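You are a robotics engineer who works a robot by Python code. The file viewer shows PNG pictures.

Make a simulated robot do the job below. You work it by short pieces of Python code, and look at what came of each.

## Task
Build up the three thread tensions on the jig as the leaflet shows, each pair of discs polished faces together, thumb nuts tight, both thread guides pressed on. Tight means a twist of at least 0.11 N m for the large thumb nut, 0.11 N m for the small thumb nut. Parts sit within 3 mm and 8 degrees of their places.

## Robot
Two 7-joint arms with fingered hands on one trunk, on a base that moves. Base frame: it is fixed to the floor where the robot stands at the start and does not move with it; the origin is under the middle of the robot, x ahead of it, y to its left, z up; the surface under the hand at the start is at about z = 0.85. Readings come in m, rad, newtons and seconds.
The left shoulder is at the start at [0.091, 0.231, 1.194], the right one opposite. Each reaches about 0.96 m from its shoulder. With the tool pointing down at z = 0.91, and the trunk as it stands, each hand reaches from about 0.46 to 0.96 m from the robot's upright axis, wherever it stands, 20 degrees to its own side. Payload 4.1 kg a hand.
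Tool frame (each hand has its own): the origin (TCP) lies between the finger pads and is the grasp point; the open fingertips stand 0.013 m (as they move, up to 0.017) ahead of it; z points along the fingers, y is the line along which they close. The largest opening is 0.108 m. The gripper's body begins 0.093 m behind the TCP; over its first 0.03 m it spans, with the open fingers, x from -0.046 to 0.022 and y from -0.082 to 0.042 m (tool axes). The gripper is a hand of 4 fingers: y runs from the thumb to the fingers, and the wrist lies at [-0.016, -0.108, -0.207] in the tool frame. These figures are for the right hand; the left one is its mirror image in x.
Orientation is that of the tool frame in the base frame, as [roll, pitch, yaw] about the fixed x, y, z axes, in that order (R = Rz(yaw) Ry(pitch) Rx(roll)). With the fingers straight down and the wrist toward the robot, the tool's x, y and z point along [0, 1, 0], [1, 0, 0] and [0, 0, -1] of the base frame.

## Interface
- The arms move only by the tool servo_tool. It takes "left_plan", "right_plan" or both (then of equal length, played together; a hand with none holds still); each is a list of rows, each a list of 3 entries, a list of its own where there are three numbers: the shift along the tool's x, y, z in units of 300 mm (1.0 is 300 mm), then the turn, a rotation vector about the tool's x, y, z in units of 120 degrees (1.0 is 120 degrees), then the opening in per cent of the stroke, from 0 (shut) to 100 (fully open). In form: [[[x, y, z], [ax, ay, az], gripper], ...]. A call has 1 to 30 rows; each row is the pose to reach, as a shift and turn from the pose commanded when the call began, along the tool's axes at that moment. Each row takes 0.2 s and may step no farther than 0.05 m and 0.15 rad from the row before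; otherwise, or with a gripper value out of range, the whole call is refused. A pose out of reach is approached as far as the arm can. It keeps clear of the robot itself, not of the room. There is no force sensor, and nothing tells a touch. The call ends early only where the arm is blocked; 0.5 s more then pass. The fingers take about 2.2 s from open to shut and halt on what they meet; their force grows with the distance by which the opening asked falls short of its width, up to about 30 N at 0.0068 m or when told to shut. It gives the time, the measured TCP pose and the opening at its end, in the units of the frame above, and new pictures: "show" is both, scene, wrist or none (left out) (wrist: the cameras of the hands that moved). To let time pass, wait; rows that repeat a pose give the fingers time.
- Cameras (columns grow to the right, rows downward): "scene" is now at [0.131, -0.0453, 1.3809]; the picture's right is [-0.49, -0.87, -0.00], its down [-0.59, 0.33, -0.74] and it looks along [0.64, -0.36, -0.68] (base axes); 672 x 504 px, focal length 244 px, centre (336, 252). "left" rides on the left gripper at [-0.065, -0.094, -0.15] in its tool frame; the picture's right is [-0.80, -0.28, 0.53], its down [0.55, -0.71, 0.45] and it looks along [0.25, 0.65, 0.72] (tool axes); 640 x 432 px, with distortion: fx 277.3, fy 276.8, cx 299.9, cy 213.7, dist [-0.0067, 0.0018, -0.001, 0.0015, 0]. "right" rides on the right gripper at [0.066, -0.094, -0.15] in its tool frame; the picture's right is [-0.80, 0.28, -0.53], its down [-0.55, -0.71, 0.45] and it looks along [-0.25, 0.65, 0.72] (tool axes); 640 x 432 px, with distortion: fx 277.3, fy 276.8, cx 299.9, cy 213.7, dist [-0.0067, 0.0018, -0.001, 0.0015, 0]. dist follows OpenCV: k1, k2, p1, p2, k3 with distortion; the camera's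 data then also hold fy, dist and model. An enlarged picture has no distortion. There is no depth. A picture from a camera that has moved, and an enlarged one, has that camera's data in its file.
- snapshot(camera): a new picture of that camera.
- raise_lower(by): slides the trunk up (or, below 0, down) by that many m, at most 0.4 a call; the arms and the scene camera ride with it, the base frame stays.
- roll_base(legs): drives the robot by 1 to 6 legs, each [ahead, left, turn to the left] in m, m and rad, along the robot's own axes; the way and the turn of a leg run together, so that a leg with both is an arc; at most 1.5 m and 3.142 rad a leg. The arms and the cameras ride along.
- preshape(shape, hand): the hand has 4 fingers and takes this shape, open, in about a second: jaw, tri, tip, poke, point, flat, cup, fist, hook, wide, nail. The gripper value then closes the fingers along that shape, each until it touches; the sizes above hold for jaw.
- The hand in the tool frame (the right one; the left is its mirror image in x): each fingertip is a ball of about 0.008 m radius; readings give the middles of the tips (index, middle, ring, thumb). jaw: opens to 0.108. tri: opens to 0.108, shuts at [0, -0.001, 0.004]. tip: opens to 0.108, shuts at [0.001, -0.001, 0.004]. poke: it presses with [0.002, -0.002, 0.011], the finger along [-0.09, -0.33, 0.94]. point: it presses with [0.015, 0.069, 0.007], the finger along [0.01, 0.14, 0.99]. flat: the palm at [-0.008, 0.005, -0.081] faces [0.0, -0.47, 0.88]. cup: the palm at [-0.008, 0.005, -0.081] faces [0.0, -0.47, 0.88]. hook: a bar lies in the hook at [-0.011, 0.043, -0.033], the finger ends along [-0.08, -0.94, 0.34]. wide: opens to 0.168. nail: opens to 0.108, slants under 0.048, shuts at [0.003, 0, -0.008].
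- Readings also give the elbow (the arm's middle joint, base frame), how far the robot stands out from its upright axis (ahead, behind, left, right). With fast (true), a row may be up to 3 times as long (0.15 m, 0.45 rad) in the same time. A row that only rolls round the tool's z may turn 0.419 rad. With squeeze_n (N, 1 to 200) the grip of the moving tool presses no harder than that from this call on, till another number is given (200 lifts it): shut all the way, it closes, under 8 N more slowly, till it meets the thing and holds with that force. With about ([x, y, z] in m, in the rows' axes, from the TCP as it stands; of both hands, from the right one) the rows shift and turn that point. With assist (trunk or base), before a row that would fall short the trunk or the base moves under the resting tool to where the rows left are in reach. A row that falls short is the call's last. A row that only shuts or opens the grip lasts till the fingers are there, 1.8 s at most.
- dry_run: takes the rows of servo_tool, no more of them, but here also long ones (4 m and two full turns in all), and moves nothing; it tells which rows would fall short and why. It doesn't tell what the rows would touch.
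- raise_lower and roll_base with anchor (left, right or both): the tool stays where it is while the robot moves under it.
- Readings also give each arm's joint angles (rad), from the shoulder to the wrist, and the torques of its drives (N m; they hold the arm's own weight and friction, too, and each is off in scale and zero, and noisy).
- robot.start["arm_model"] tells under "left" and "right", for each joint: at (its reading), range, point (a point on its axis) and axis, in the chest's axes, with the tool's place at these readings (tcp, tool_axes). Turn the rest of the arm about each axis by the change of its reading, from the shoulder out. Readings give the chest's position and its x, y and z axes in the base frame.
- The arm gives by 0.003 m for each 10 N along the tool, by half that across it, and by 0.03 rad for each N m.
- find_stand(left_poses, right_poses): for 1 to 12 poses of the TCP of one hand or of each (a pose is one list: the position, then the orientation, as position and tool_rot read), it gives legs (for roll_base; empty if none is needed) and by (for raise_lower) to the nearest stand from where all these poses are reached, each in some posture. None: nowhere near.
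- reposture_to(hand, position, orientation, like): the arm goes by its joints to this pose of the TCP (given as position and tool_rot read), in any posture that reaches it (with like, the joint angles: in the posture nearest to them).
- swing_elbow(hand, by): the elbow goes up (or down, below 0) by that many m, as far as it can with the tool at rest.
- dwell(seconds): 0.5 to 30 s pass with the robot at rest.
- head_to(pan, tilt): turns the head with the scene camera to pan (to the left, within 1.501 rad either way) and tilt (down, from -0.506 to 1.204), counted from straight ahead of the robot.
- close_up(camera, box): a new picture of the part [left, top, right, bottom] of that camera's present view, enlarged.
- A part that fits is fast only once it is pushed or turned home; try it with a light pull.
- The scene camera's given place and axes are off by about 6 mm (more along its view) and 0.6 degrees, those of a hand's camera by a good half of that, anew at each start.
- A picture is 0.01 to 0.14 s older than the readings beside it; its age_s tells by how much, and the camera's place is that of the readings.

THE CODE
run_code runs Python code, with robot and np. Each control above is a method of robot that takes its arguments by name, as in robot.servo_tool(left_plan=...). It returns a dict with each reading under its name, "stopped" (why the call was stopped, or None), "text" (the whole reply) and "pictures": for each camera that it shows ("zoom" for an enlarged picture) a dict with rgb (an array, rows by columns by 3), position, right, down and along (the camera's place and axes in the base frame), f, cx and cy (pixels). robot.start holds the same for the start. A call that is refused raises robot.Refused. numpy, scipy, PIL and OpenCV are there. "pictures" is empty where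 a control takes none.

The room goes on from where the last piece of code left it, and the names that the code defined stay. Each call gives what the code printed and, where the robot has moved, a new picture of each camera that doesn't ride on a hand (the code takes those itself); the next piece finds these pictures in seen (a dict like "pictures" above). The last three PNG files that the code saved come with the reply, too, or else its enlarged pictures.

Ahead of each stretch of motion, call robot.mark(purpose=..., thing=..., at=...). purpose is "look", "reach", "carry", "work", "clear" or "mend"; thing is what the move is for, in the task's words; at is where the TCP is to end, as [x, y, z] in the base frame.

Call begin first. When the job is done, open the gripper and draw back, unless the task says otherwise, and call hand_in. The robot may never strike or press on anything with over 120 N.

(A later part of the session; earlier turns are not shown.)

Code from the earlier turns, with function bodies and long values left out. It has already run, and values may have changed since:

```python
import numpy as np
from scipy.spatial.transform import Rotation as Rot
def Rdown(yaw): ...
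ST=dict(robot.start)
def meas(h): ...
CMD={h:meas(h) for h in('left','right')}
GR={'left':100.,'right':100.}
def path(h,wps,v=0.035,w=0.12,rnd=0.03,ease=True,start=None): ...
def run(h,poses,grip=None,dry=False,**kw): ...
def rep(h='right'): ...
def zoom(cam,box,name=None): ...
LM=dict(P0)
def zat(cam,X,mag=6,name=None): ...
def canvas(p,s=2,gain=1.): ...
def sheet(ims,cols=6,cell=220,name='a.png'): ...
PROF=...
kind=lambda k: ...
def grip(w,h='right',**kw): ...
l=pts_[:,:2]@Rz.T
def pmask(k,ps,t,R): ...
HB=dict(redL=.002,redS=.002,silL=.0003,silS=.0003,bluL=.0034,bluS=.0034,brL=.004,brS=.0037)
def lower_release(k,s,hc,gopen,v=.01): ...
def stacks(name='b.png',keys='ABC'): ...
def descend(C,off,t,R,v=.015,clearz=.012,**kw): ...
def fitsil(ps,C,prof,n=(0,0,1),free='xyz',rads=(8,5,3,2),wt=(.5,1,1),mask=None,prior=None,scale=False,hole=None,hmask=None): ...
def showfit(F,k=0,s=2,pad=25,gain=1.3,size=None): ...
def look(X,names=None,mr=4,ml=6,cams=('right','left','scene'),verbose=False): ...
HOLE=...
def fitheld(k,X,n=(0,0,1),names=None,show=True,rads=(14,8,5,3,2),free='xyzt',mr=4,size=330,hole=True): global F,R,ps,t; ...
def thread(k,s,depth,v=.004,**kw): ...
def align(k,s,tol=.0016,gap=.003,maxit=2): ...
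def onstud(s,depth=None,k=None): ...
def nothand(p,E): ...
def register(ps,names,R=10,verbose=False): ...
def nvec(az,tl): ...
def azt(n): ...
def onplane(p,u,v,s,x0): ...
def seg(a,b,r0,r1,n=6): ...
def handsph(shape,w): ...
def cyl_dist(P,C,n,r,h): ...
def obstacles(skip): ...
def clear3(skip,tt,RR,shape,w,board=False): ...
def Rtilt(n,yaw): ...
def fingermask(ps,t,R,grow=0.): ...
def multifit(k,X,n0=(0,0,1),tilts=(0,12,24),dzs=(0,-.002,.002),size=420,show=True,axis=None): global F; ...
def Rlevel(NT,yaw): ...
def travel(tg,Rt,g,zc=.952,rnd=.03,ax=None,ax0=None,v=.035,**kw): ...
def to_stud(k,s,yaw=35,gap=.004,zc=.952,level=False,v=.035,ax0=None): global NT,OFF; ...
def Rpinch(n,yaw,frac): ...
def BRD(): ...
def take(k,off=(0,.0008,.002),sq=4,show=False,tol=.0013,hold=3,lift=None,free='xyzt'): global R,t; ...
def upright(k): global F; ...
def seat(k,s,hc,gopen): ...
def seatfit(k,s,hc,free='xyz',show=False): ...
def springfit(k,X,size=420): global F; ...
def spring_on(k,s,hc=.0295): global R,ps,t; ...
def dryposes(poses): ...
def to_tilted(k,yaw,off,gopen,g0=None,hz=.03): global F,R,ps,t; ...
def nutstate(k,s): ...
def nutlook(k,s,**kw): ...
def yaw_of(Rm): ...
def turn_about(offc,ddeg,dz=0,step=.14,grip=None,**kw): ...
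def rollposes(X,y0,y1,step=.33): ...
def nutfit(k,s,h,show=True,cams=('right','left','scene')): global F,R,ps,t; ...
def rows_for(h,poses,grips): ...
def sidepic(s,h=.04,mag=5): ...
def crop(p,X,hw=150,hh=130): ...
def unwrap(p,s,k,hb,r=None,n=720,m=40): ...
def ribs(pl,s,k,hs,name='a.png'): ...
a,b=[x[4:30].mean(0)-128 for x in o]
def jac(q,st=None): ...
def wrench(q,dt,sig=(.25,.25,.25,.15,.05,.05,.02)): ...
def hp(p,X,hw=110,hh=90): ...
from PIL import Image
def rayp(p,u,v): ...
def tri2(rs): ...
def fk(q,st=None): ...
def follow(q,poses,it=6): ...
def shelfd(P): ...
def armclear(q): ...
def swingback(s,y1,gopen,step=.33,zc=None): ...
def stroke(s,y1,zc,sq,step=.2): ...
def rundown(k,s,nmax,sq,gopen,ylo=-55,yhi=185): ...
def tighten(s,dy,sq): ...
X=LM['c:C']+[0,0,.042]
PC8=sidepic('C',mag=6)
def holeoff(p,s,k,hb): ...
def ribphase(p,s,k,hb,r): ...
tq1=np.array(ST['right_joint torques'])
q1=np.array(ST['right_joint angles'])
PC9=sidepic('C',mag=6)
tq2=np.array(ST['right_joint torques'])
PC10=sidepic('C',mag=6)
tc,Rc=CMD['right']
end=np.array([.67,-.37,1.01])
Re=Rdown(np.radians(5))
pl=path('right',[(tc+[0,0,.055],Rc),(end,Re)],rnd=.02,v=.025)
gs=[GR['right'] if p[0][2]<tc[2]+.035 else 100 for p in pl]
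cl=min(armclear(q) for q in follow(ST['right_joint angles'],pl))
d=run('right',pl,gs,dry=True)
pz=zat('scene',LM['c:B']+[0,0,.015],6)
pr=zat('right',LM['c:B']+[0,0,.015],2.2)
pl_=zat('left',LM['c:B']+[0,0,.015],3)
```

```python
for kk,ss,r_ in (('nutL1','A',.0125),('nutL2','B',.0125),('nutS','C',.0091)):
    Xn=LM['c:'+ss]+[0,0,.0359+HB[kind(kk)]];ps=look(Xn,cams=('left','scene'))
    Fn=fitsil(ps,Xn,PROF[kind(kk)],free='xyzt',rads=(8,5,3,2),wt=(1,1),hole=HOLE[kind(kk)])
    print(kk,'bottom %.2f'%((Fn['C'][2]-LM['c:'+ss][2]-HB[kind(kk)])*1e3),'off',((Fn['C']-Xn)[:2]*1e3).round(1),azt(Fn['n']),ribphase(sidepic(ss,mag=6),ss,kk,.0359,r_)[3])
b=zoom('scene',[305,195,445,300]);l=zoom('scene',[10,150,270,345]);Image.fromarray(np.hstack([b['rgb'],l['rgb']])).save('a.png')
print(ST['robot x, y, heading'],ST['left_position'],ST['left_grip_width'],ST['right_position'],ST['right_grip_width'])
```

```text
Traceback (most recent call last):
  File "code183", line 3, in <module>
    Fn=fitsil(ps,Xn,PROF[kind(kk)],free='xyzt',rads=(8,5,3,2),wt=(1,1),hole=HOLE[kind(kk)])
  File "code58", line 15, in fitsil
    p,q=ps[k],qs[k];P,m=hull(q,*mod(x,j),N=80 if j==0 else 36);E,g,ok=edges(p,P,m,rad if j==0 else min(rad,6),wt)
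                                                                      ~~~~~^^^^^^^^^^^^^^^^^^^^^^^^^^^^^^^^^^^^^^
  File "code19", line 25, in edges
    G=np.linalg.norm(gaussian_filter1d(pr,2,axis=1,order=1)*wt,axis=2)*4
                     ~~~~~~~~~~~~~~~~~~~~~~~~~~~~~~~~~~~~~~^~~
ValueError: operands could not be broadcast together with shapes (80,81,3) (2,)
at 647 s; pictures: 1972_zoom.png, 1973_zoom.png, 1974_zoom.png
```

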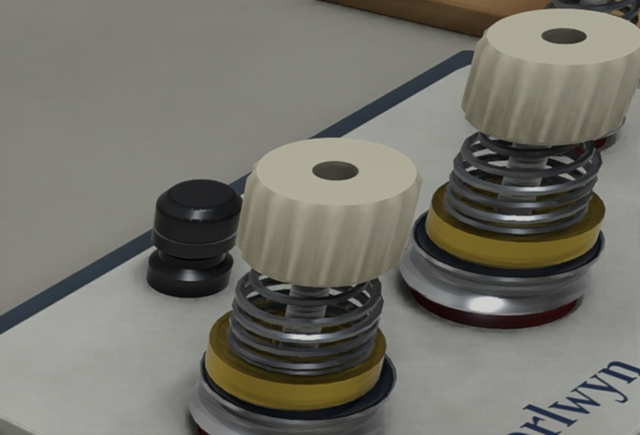

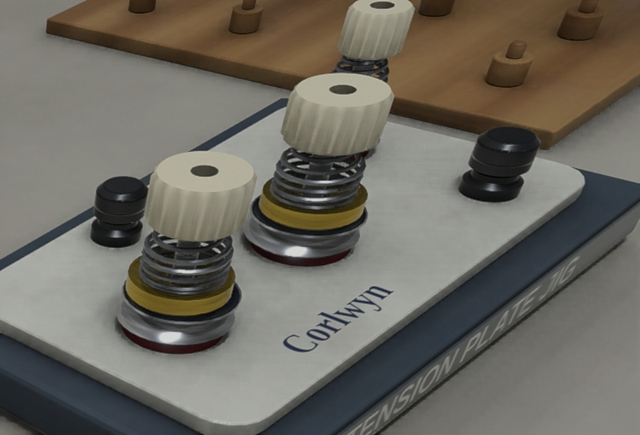

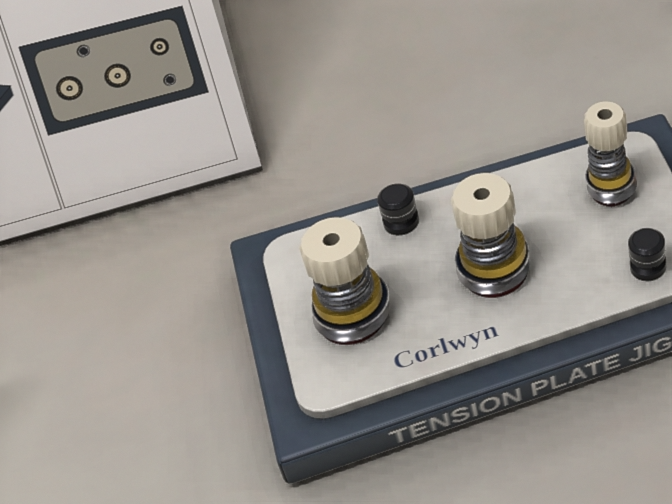

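```python
for kk,ss,r_ in (('nutL1','A',.0125),('nutL2','B',.0125),('nutS','C',.0091)):
    Xn=LM['c:'+ss]+[0,0,.0359+HB[kind(kk)]];ps=look(Xn,cams=('left','scene'))
    Fn=fitsil(ps,Xn,PROF[kind(kk)],free='xyzt',rads=(8,5,3,2),wt=(.8,1,1),hole=HOLE[kind(kk)])
    print(kk,'bottom %.2f'%((Fn['C'][2]-LM['c:'+ss][2]-HB[kind(kk)])*1e3),'off',((Fn['C']-Xn)[:2]*1e3).round(1),azt(Fn['n']),ribphase(sidepic(ss,mag=6),ss,kk,.0359,r_)[3])
b=zoom('scene',[305,195,445,300]);l=zoom('scene',[10,150,270,345]);Image.fromarray(np.hstack([b['rgb'],l['rgb']])).save('a.png')
print(ST['robot x, y, heading'],ST['left_position'],ST['left_grip_width'],ST['right_position'],ST['right_grip_width'])
```

```text
nutL1 bottom 35.73 off [ 0.  -0.1] [142.8   0.4] [(-28.5, 1.5), (-18.0, 11.1), (-6.0, 1.9), (5.0, 10.3), (15.5, 2.7), (27.5, 9.9)]
nutL2 bottom 35.74 off [ 0.2 -0.2] [118.4   0.4] [(-30.0, 2.2), (-19.5, 10.0), (-8.0, 3.0), (3.0, 10.8), (14.0, 3.2), (26.0, 9.3)]
nutS bottom 36.01 off [ 0.  -0.1] [-159.2    2.2] [(-14.5, 9.5), (-3.0, 1.6), (8.0, 10.0), (18.5, 1.8), (30.0, 8.5)]
[0.1114, -0.0385, 0.0] [0.6426, 0.0864, 0.9257] 0.1075 [0.6722, -0.3705, 1.0106] 0.1041
at 647 s; pictures: a.png
```

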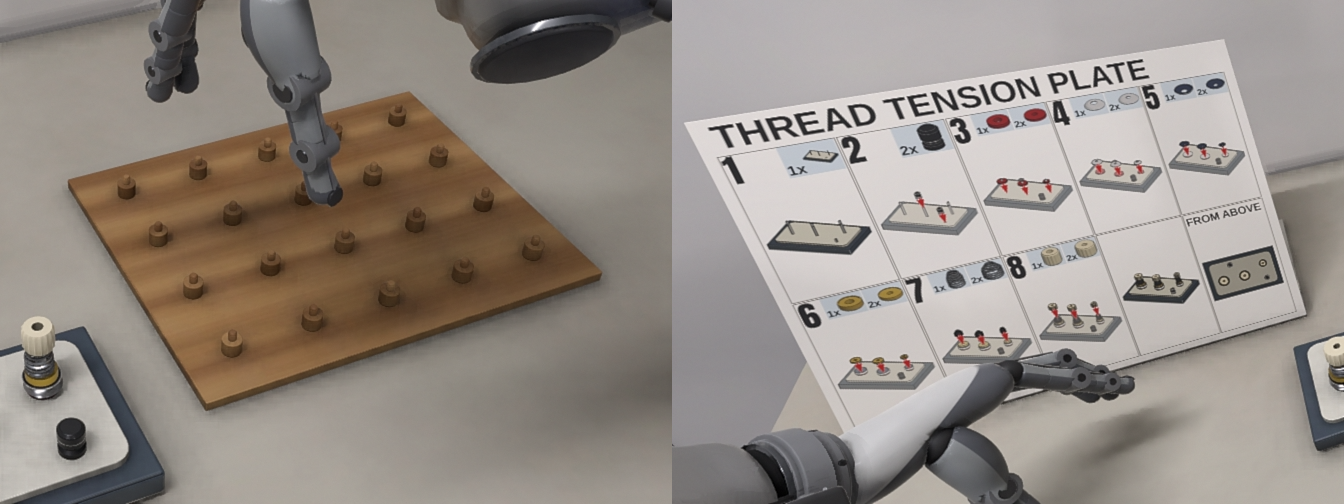

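Request:
hand_in()

```text
Handed in.
```

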